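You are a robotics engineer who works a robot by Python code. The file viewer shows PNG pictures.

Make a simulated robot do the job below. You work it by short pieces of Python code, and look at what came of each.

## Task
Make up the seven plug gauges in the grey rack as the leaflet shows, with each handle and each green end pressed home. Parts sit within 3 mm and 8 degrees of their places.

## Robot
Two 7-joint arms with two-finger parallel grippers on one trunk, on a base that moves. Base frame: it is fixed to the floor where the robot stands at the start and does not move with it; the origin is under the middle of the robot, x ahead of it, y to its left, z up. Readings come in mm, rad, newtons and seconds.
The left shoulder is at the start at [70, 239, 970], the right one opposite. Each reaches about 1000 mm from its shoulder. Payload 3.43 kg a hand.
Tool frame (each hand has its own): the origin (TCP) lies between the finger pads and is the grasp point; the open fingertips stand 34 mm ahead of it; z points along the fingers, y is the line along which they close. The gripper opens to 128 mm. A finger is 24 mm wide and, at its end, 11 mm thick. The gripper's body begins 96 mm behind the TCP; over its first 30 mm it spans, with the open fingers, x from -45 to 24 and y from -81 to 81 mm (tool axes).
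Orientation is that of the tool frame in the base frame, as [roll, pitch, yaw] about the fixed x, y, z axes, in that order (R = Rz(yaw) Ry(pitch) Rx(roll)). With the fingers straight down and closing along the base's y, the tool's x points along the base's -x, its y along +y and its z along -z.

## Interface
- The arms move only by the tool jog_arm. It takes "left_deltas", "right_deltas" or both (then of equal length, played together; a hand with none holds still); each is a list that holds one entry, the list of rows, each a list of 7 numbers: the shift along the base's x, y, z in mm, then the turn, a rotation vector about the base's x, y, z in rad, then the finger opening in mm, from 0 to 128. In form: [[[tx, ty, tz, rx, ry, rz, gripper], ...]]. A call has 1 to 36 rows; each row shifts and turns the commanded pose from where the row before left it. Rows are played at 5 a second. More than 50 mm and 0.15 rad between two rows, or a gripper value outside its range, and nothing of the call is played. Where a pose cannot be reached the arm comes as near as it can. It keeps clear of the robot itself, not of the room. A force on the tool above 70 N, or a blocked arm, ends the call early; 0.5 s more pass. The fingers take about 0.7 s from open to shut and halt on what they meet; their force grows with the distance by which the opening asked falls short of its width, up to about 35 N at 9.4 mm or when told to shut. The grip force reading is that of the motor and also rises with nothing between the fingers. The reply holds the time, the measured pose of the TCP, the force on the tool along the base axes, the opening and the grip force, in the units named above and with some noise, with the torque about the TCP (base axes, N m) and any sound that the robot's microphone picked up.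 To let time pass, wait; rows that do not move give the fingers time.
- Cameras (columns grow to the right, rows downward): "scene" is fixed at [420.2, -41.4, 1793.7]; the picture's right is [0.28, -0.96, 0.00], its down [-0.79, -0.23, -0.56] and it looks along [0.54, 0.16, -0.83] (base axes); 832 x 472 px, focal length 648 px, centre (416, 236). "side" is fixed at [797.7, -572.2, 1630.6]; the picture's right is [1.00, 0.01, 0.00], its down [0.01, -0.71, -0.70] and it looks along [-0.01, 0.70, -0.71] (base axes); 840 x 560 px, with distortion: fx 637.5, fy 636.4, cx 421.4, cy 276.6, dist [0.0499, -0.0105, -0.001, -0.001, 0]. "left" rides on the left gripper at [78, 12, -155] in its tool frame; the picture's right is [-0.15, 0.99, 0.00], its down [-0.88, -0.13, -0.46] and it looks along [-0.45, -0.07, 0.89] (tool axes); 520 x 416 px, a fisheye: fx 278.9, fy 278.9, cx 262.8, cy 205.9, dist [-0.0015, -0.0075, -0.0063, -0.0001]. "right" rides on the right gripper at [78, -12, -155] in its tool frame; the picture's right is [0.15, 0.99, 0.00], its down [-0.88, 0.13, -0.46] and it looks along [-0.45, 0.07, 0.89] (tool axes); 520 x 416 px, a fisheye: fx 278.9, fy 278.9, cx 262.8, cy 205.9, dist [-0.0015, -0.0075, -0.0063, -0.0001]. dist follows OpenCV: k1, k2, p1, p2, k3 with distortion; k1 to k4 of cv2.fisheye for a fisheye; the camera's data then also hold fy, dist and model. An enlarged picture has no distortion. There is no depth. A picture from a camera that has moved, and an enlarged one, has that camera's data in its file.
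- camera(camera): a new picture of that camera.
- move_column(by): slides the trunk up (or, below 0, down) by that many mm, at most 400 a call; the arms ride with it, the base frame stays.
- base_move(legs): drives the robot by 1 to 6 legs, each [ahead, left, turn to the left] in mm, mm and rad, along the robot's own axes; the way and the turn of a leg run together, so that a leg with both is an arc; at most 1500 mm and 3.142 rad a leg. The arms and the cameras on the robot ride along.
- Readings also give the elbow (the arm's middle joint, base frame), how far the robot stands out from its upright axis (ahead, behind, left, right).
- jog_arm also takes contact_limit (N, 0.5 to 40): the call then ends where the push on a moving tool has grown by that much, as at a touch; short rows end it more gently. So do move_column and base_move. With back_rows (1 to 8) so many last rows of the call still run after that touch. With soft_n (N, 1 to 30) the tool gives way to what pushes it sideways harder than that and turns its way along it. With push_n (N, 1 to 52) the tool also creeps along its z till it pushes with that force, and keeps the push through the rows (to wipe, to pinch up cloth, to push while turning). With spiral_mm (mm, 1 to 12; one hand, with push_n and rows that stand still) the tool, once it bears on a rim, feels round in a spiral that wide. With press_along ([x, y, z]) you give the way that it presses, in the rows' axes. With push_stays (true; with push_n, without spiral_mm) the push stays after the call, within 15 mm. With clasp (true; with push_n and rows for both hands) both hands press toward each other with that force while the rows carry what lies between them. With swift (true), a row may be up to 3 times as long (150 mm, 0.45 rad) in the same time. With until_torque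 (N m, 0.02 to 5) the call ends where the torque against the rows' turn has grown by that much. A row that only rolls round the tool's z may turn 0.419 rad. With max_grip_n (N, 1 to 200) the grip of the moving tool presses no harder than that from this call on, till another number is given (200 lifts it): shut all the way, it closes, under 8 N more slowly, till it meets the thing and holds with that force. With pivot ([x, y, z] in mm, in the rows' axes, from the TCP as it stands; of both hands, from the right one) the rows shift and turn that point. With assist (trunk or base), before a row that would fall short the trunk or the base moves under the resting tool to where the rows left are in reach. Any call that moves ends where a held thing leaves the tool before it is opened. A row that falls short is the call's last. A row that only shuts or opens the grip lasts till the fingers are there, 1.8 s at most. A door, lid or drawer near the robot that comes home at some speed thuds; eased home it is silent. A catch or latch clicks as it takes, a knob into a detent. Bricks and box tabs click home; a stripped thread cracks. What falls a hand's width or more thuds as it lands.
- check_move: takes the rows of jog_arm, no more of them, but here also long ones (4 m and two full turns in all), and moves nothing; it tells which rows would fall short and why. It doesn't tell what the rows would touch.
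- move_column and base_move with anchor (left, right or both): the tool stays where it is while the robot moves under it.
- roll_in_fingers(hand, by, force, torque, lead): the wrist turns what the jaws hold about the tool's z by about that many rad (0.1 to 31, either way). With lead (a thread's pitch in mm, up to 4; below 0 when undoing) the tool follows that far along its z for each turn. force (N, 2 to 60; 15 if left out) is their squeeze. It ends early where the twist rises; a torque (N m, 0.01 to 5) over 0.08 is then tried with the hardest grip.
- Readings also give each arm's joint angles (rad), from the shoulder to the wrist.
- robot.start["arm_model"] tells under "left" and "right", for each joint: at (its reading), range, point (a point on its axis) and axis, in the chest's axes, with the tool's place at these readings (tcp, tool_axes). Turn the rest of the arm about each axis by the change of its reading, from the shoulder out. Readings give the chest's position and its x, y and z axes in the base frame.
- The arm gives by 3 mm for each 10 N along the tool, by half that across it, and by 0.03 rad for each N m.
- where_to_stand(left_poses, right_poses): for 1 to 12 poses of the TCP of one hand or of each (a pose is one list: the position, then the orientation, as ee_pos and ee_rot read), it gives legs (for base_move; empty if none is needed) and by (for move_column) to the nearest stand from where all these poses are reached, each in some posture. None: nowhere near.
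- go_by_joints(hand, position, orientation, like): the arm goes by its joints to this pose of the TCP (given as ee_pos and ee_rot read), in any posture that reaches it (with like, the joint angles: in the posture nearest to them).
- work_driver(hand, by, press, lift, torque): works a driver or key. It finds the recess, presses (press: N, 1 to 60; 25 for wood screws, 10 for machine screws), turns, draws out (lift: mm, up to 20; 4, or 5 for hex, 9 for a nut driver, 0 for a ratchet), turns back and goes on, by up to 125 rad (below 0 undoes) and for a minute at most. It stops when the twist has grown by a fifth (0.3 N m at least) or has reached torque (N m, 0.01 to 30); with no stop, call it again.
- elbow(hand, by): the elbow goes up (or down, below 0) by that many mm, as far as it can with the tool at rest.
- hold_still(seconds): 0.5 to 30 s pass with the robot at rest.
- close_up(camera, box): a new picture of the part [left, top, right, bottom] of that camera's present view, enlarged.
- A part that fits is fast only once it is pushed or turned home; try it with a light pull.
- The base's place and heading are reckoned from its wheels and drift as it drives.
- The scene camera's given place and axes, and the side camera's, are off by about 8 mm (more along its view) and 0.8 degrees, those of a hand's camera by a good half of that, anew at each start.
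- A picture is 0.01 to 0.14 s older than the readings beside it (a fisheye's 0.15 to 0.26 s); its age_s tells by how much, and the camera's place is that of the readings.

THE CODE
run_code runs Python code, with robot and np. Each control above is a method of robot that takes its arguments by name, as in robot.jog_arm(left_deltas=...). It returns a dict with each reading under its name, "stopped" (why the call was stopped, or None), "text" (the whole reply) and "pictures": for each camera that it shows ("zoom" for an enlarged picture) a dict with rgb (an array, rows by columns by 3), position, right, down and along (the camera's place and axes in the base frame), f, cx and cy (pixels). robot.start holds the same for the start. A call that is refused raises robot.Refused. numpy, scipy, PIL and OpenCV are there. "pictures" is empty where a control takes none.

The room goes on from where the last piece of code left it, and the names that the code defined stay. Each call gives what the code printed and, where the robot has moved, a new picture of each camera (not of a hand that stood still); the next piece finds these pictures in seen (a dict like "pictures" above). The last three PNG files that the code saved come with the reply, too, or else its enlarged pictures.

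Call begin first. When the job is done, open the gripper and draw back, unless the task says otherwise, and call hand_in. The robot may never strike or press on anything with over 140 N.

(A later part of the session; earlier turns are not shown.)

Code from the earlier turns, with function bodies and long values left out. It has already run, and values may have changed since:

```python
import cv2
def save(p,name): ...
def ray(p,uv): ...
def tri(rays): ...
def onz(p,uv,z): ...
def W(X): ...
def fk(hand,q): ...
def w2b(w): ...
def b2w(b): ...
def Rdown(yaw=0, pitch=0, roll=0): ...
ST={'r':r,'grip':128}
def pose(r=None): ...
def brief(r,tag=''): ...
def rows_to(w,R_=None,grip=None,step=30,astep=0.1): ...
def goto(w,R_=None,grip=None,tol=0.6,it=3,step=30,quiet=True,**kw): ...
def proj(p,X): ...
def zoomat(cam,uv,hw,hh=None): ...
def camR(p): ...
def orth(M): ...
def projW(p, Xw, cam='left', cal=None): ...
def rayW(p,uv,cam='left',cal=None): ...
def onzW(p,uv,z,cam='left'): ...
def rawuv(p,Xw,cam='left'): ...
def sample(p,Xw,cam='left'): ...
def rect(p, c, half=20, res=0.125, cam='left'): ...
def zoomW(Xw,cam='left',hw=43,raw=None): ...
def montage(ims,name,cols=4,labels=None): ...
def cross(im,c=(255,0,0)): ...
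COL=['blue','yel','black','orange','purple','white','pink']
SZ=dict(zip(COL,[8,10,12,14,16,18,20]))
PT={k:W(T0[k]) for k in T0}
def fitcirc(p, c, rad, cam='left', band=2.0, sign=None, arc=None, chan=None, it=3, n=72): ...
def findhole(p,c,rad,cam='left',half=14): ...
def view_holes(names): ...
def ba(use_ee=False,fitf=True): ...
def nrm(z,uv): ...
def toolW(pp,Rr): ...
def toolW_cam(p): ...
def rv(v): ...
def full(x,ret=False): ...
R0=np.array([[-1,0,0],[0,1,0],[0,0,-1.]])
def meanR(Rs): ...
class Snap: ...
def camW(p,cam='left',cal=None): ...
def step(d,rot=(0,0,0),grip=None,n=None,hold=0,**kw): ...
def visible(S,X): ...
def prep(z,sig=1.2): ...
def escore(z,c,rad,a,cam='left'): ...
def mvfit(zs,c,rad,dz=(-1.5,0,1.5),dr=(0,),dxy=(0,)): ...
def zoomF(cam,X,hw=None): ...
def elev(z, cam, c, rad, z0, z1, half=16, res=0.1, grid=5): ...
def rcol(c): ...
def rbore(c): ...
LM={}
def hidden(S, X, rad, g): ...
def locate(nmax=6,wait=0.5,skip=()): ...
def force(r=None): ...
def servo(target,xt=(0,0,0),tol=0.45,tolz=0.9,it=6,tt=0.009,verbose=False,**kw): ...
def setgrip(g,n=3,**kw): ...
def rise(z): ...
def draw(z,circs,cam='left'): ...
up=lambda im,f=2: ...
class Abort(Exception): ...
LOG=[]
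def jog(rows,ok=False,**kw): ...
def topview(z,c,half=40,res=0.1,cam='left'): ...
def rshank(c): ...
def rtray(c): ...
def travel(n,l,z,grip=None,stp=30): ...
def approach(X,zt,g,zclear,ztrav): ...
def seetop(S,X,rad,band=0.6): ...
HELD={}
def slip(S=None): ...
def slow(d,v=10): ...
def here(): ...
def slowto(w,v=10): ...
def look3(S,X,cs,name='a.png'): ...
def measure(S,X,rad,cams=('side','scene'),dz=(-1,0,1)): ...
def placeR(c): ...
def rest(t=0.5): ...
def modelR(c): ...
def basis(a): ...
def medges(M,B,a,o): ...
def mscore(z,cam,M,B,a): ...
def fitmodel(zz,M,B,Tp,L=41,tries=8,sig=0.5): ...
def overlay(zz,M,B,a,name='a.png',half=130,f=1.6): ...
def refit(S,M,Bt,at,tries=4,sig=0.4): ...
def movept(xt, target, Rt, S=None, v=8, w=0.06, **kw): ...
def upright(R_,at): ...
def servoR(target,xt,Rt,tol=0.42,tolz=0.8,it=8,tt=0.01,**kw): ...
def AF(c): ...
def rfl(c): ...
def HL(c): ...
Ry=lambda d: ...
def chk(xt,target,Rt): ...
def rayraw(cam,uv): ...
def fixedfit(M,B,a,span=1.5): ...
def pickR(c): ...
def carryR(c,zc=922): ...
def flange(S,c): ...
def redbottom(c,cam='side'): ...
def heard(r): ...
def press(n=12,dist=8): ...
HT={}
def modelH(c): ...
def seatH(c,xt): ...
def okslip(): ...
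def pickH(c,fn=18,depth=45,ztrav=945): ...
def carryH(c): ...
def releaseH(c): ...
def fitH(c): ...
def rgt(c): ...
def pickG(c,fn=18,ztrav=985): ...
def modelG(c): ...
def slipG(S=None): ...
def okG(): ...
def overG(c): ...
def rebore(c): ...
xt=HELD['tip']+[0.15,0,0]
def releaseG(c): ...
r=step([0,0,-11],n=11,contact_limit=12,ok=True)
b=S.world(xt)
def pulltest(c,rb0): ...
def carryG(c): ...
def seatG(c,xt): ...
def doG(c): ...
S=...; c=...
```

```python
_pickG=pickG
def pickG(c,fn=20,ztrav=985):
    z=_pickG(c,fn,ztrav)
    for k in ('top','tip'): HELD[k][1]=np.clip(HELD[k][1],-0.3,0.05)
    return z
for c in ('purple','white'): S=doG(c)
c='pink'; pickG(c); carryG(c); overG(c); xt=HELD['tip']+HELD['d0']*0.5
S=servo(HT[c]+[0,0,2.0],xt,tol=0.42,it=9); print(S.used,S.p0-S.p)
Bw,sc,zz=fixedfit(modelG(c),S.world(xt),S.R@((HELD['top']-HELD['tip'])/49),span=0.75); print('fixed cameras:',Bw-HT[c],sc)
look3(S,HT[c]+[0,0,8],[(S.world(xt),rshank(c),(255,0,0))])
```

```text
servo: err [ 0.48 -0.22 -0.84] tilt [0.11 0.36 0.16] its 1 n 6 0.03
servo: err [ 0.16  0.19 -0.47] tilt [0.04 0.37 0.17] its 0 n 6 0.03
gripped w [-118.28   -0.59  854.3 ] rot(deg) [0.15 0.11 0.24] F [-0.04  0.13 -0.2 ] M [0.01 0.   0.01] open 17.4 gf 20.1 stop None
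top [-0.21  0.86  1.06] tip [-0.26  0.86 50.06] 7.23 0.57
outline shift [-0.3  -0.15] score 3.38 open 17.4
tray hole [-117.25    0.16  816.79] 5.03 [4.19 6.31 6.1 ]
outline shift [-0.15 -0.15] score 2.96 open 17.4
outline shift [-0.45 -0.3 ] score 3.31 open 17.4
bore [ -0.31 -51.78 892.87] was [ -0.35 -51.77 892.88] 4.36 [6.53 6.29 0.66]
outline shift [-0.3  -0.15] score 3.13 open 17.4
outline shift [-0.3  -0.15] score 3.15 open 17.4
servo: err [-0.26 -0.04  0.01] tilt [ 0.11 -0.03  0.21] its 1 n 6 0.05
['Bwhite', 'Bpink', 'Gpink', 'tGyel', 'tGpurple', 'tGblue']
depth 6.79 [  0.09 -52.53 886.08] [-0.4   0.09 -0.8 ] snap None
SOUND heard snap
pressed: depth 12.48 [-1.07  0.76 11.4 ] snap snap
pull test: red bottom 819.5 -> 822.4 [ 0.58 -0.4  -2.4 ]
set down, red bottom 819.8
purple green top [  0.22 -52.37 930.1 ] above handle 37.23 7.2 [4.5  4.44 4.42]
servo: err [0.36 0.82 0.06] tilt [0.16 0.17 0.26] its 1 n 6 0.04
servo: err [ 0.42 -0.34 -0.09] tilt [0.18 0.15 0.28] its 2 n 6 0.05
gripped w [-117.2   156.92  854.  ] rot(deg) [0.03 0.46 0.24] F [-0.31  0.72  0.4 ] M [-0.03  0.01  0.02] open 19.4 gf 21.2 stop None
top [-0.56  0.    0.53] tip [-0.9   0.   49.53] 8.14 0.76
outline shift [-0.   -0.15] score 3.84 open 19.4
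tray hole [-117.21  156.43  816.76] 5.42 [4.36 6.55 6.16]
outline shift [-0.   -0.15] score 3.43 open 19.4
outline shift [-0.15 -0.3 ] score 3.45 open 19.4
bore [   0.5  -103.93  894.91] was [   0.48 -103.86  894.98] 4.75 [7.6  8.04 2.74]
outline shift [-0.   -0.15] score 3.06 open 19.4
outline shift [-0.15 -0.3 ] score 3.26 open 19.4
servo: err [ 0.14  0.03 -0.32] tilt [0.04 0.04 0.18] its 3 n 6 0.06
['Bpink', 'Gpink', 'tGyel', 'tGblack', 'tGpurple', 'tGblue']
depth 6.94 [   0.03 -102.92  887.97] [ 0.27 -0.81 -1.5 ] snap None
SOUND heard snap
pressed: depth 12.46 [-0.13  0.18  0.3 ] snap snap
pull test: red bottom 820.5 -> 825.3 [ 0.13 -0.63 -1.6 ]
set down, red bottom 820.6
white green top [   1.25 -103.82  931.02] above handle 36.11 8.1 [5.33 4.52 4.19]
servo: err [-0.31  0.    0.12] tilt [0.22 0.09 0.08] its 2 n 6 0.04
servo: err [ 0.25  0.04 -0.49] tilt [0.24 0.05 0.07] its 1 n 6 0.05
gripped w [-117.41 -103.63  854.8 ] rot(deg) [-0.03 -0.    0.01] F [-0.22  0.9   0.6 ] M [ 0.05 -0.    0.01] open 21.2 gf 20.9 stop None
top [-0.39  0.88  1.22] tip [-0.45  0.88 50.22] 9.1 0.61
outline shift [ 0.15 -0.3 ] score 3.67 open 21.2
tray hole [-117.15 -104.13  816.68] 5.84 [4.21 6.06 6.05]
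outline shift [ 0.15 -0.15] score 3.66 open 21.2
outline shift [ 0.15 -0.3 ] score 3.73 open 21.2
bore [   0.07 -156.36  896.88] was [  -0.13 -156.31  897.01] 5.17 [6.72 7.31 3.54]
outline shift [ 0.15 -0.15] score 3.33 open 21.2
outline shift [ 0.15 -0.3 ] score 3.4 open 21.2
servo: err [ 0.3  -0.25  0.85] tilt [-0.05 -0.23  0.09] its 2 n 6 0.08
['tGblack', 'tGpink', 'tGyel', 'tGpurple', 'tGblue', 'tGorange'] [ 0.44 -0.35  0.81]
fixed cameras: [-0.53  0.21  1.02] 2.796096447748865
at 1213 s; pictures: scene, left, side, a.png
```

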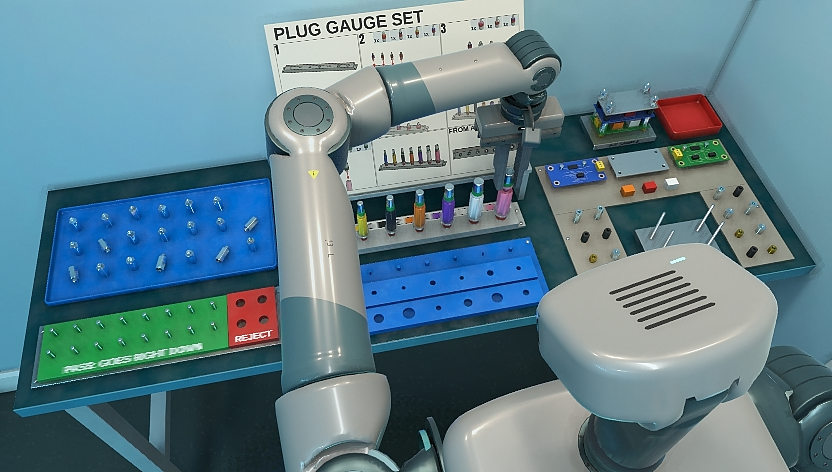

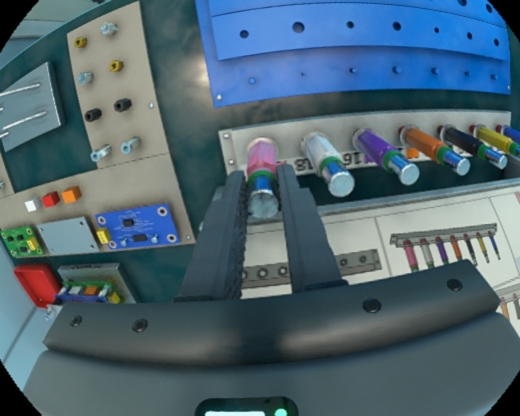

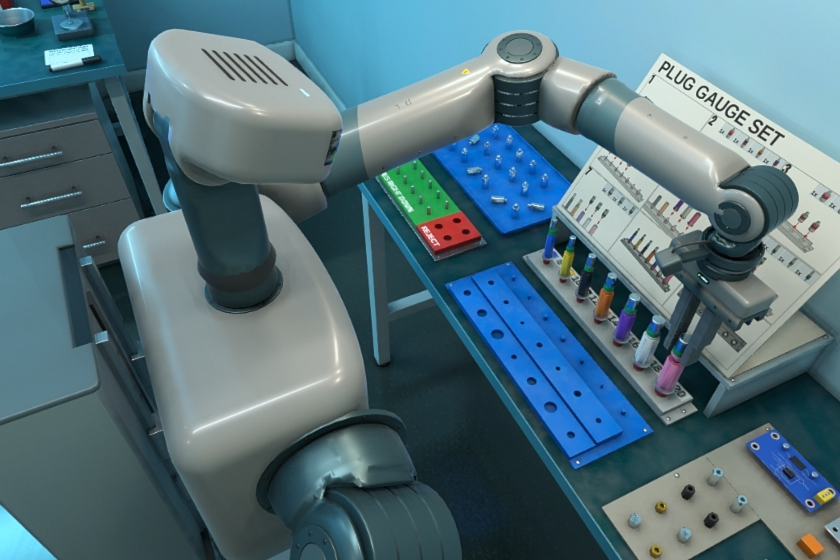

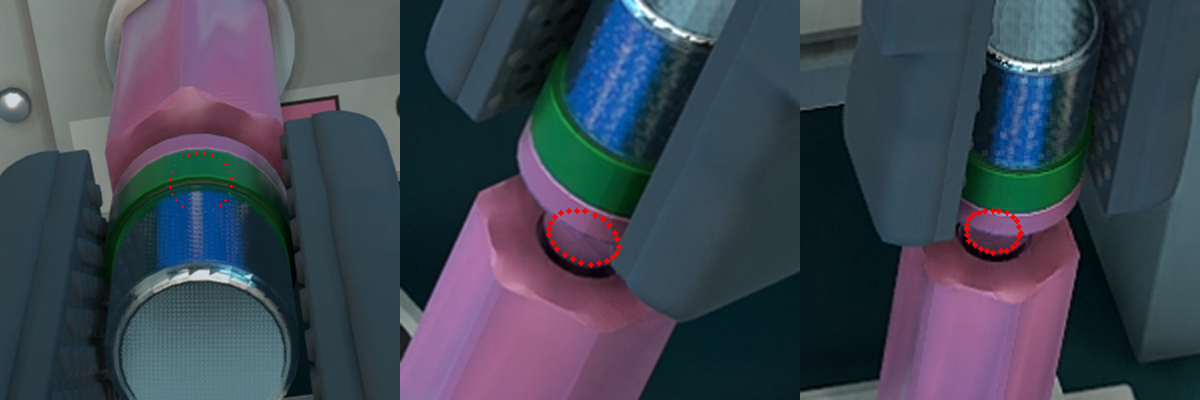

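```python
seatG(c,xt); S=releaseG(c); LM.pop('T'+c,None)
goto([-110,-156,1000],it=0); goto([-150,260,1000],grip=100,it=0); rest(1)
save(zoomF('side',PT['horange']+[0,0,55],hw=120),'a.png'); save(zoomF('scene',PT['horange']+[0,0,55],hw=115),'b.png')
```

```text
depth 7.2 [   0.03 -155.86  889.68] [ 0.    0.45 -0.3 ] snap None
SOUND heard snap
pressed: depth 12.65 [ 0.54  0.18 10.8 ] snap snap
pull test: red bottom 819.5 -> 823.3 [ 0.63  0.13 -2.7 ]
set down, red bottom 819.3
pink green top [   1.17 -156.41  932.45] above handle 35.56 9.09 [5.39 4.62 4.37]
at 1234 s; pictures: scene, left, side, a.png, b.png
```

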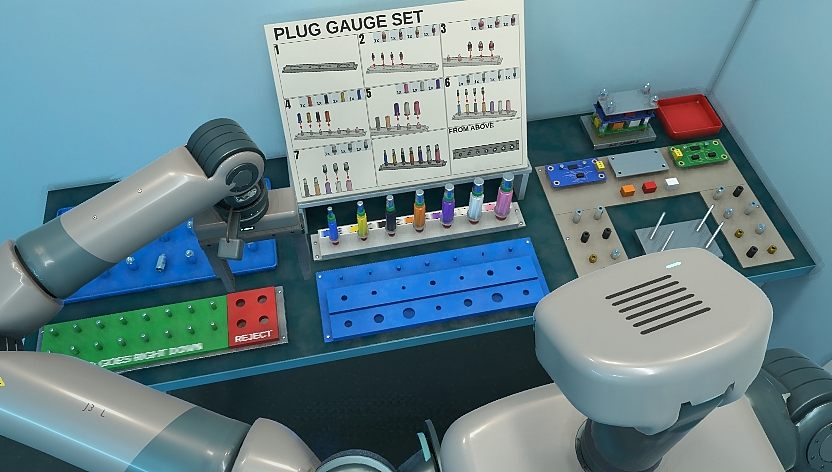

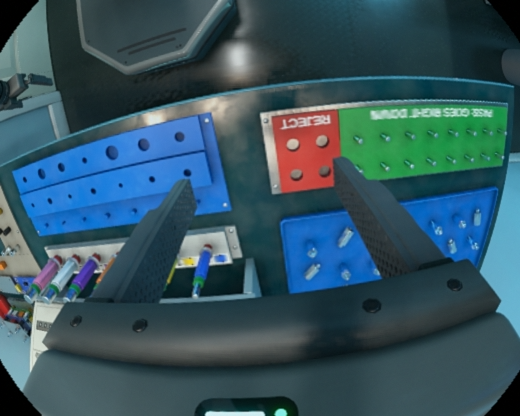

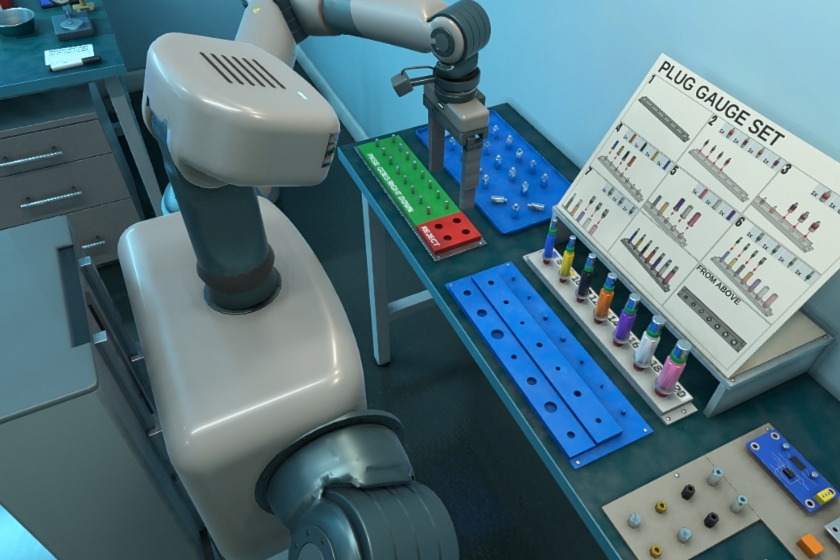

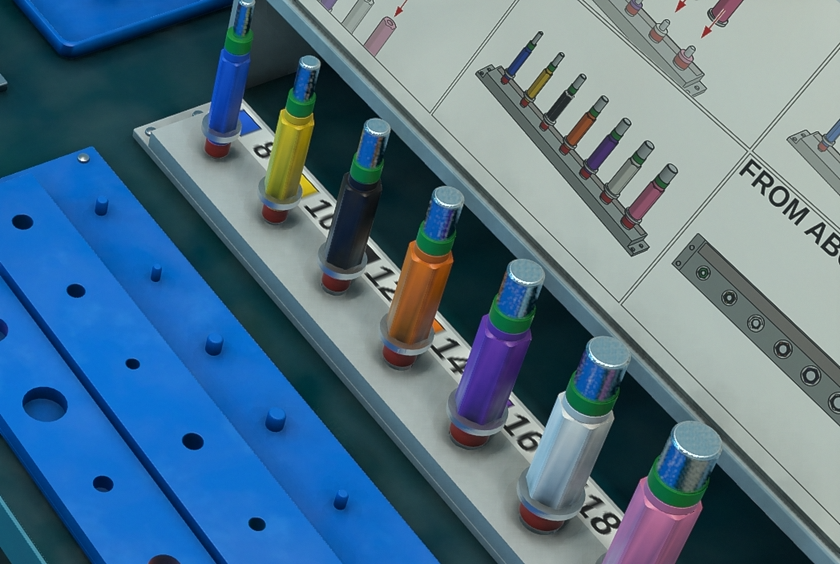

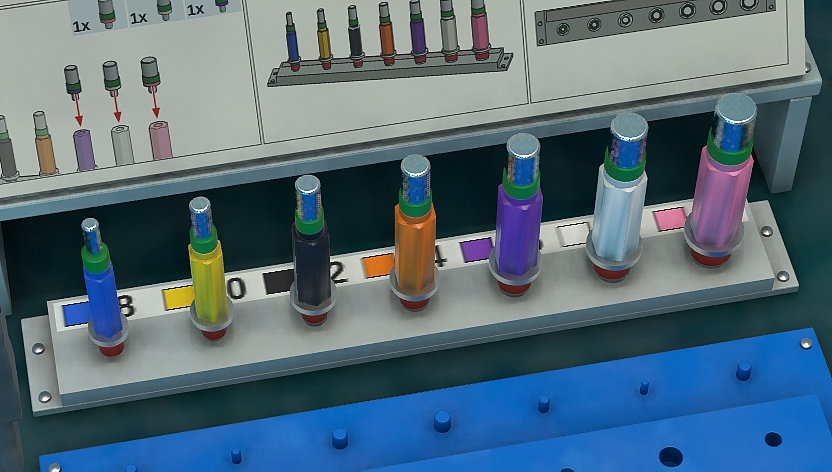

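```python
for i,c in enumerate(COL):
    Hh=PT['h'+c]; B0=np.r_[Hh[:2],885+2*i-13.0]
    B,sc,zz=fixedfit(modelG(c),B0,np.array([0,0,1.]),span=1.5)
    Bf,sc2,_=fixedfit(dict(circ=[(0.2,rfl(c),'band'),(4.1,rfl(c)-0.05,'band'),(-14.3,{'blue':6.15,'yel':6.55}.get(c,rcol(c)),'band')],cyl=[]),np.r_[Hh[:2],833.0],np.array([0,0,1.]),span=0.75)
    print(c,'green end off',B-B0,round(sc,1),'| handle foot off',Bf-np.r_[Hh[:2],833.0],round(sc2,1))
Rv=rv([0,np.radians(-42),0])@R0
setgrip(128,3); movept([0,0,0],[-150,78,935],Rv,v=20,w=0.1)
ims={}
for l,cs in ((130,('blue','yel')),(26,('black','orange')),(-78,('purple','white')),(-150,('pink',))):
    movept([0,0,0],[-150,l,935],Rv,v=20); S=locate(nmax=5)
    for c in cs:
        X=np.r_[PT['h'+c][:2],875]; z=S.zoom(X,hw=70)
        # picture on the plane through the front edge of the hexagon
        a_=np.arange(20,-20,-0.25); h=np.arange(945,805,-0.25); A,Hh_=np.meshgrid(a_,h)
        im=np.ascontiguousarray(sample(z,np.stack([np.full_like(A,-AF(c)*0.577),X[1]+A,Hh_],-1)).astype(np.uint8))
        for zz_ in (850,865,878):
            y=int((945-zz_)/0.25); cv2.line(im,(80,y-4),(80,y+4),(255,0,0),1)
        ims[c]=im
montage([ims[c] for c in COL],'a.png',7)
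```

```text
blue green end off [ 0.19  0.08 -0.38] 3.6 | handle foot off [-0.46 -0.07  0.32] 4.2
yel green end off [-0.37 -0.03  0.79] 4.3 | handle foot off [-0.04 -0.16  0.06] 4.1
black green end off [0.3  0.36 0.28] 3.7 | handle foot off [0.43 0.28 0.3 ] 4.4
orange green end off [-0.09  0.47  0.47] 4.2 | handle foot off [0.02 0.41 0.17] 4.3
purple green end off [0.23 0.05 0.53] 3.8 | handle foot off [ 0.41 -0.09  0.31] 4.2
white green end off [0.44 0.27 0.84] 4.1 | handle foot off [0.57 0.23 0.3 ] 4.1
pink green end off [-0.2  -0.24  0.5 ] 4.1 | handle foot off [ 0.02 -0.3   0.03] 4.1
at 1241 s; pictures: scene, left, side, a.png
```

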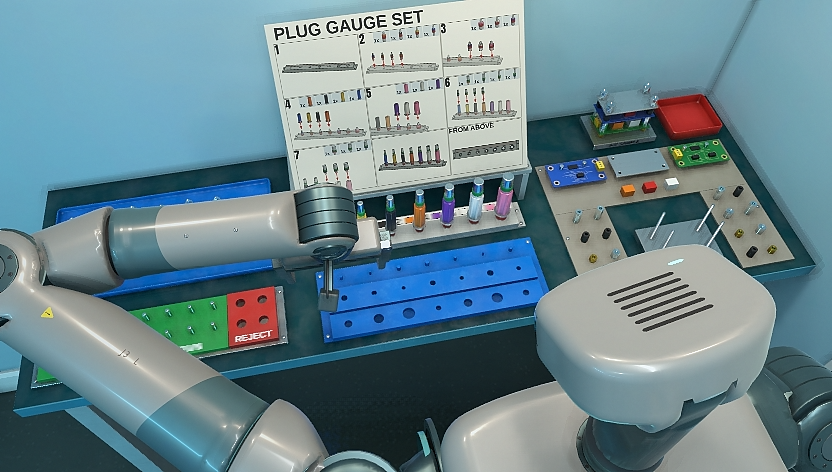

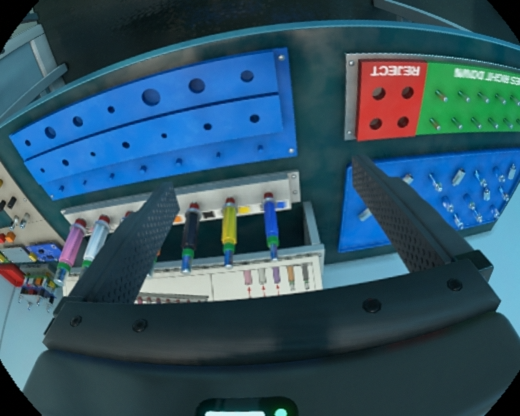

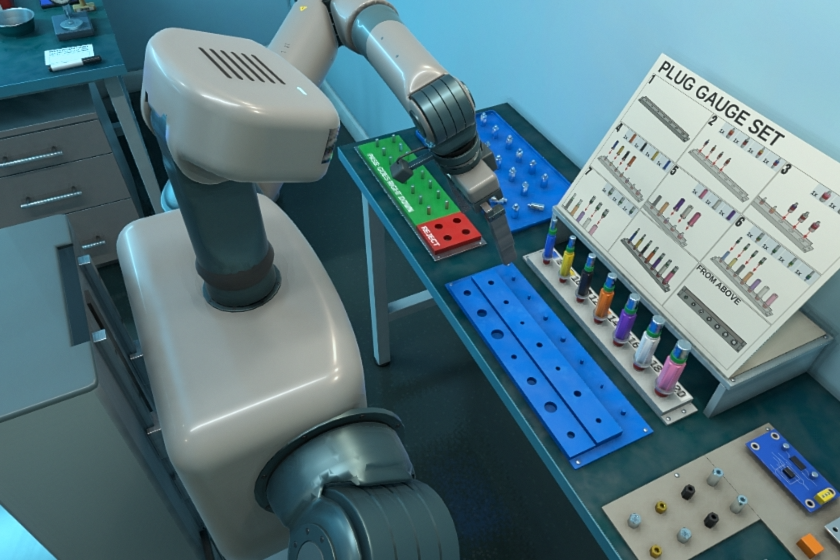

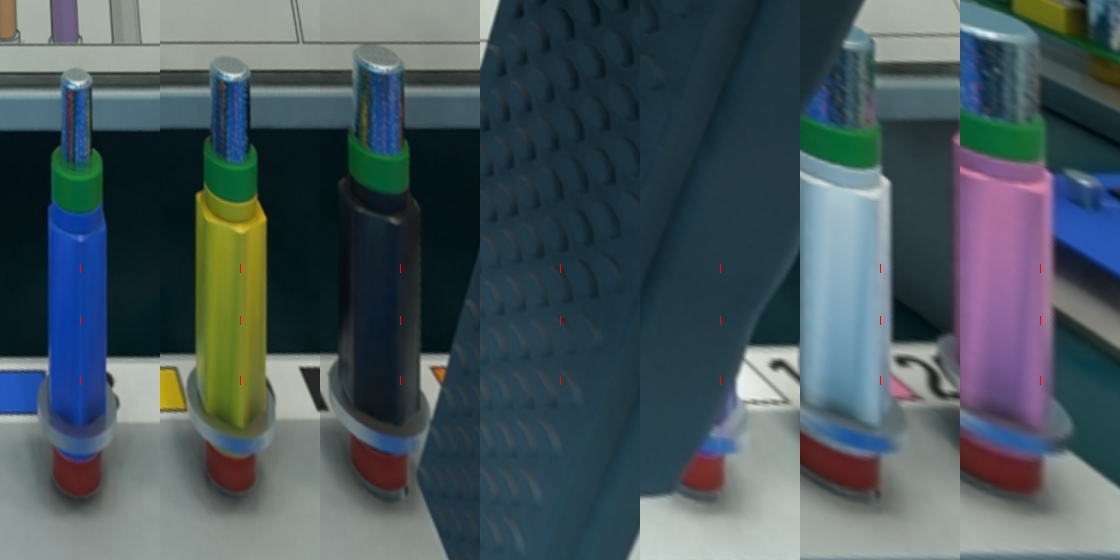

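```python
for t in LOG[-4:]:
    print([l for l in t.split('\n') if not l.startswith(('left_j','right','left_el','trunk','robot','stands','chest','left j','left_mom','left_grip','left_open'))])
brief(ST['r'])
movept([0,0,0],[-150,250,1010],R0,v=20,w=0.1); rest(1); brief(ST['r'])
ims=[]
for c in COL:
    X=np.r_[PT['h'+c][:2],872]; z=zoomF('scene',X)
    a_=np.arange(20,-20,-0.25); h=np.arange(945,805,-0.25); A,Hh_=np.meshgrid(a_,h)
    im=np.ascontiguousarray(sample(z,np.stack([np.full_like(A,-AF(c)*0.577),X[1]+A,Hh_],-1),'scene').astype(np.uint8))
    for zz_ in (848,863,878):
        y=int((945-zz_)/0.25); cv2.line(im,(80,y-4),(80,y+4),(255,0,0),1)
    ims.append(im)
montage(ims,'a.png',7)
```

```text
['time: 1237.0', 'left_ee_pos: [879.0, 218.7, 971.8]', 'left_ee_rot: [3.142, 0.33, -2.675]', 'left_contact_force: [0.0, 0.1, 0.7]', 'left hand out of reach, approached as far as the arm can: row 1 (row 1: joint 4 at its end (1 is at the shoulder); short by 8.0 mm and 0.052 rad)']
['time: 1238.1', 'left_ee_pos: [883.2, 216.2, 969.3]', 'left_ee_rot: [-3.139, 0.337, -2.673]', 'left_contact_force: [0.3, 0.5, -0.3]', 'left hand out of reach, approached as far as the arm can: row 1 (row 1: joint 4 at its end (1 is at the shoulder); short by 16.0 mm and 0.052 rad)']
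['time: 1239.2', 'left_ee_pos: [886.8, 212.3, 971.4]', 'left_ee_rot: [-3.139, 0.337, -2.673]', 'left_contact_force: [0.0, -0.4, -0.4]', 'left hand out of reach, approached as far as the arm can: row 1 (row 1: joint 4 at its end (1 is at the shoulder); short by 15.0 mm and 0.035 rad)']
['time: 1240.6', 'left_ee_pos: [893.3, 204.4, 970.9]', 'left_ee_rot: [-3.141, 0.354, -2.676]', 'left_contact_force: [-1.1, 0.1, 0.7]', 'left hand out of reach, approached as far as the arm can: row 1 (row 1: joint 4 at its end (1 is at the shoulder); short by 10.0 mm and 0.017 rad)']
 w [-143.58  159.7   970.7 ] rot(deg) [  0.07 -20.17  -0.08] F [ 1.25 -0.18 -0.5 ] M [ 0.   -0.01 -0.01] open 128.2 gf 0.1 stop None
 w [-152.58  251.95 1010.  ] rot(deg) [-0.26  0.11 -0.1 ] F [ 0.27 -0.14  0.2 ] M [-0.03  0.    0.02] open 128.2 gf 0.0 stop None
at 1244 s; pictures: scene, left, side, a.png
```

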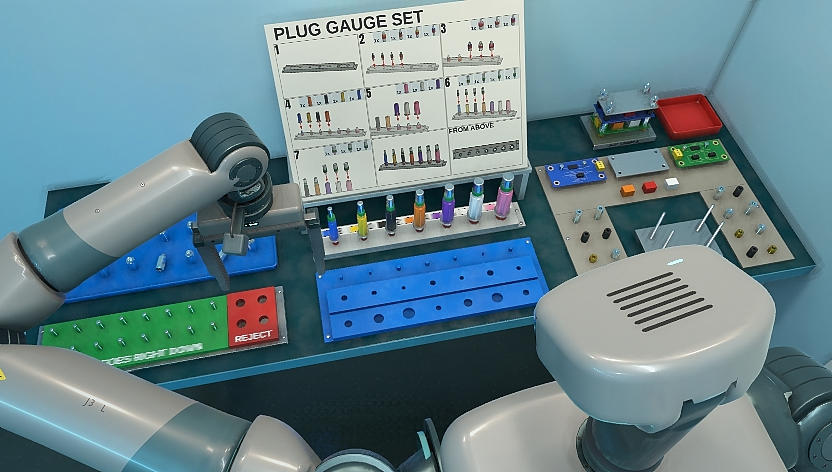

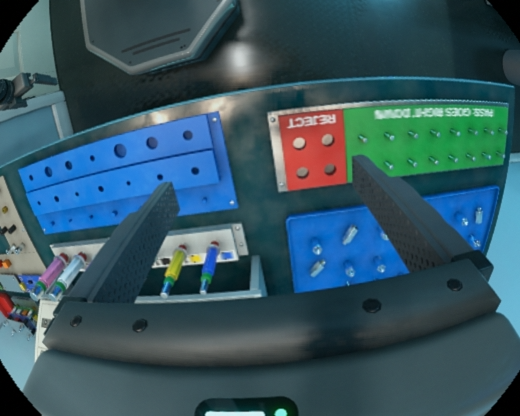

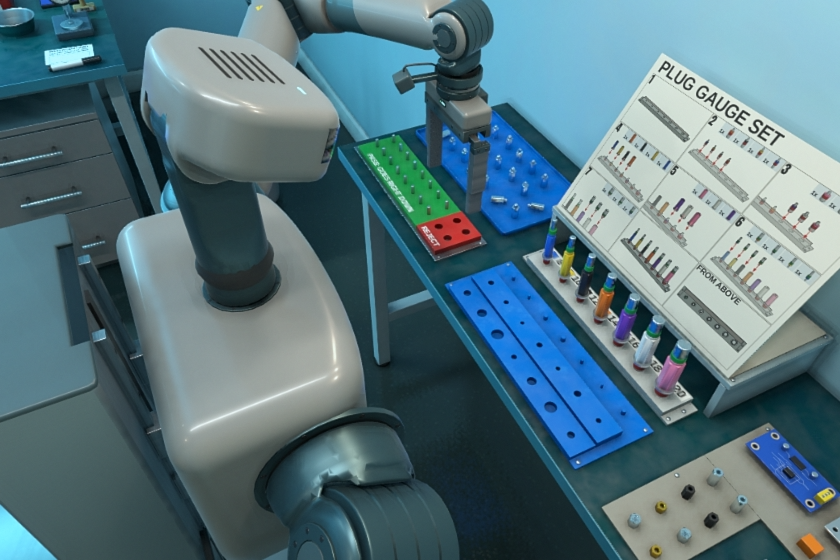

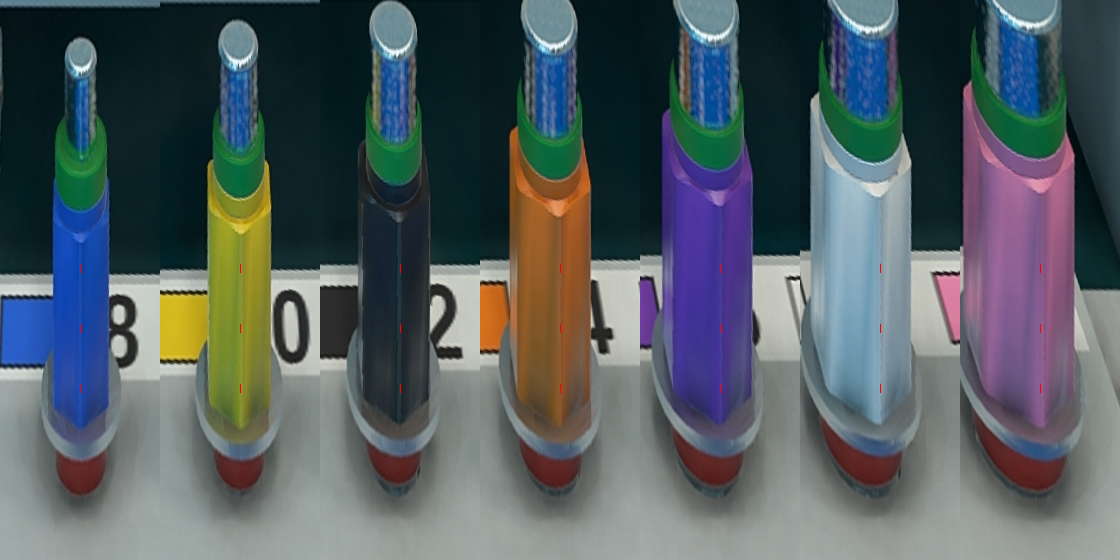

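Request:
hand_in()

```text
Handed in.
```

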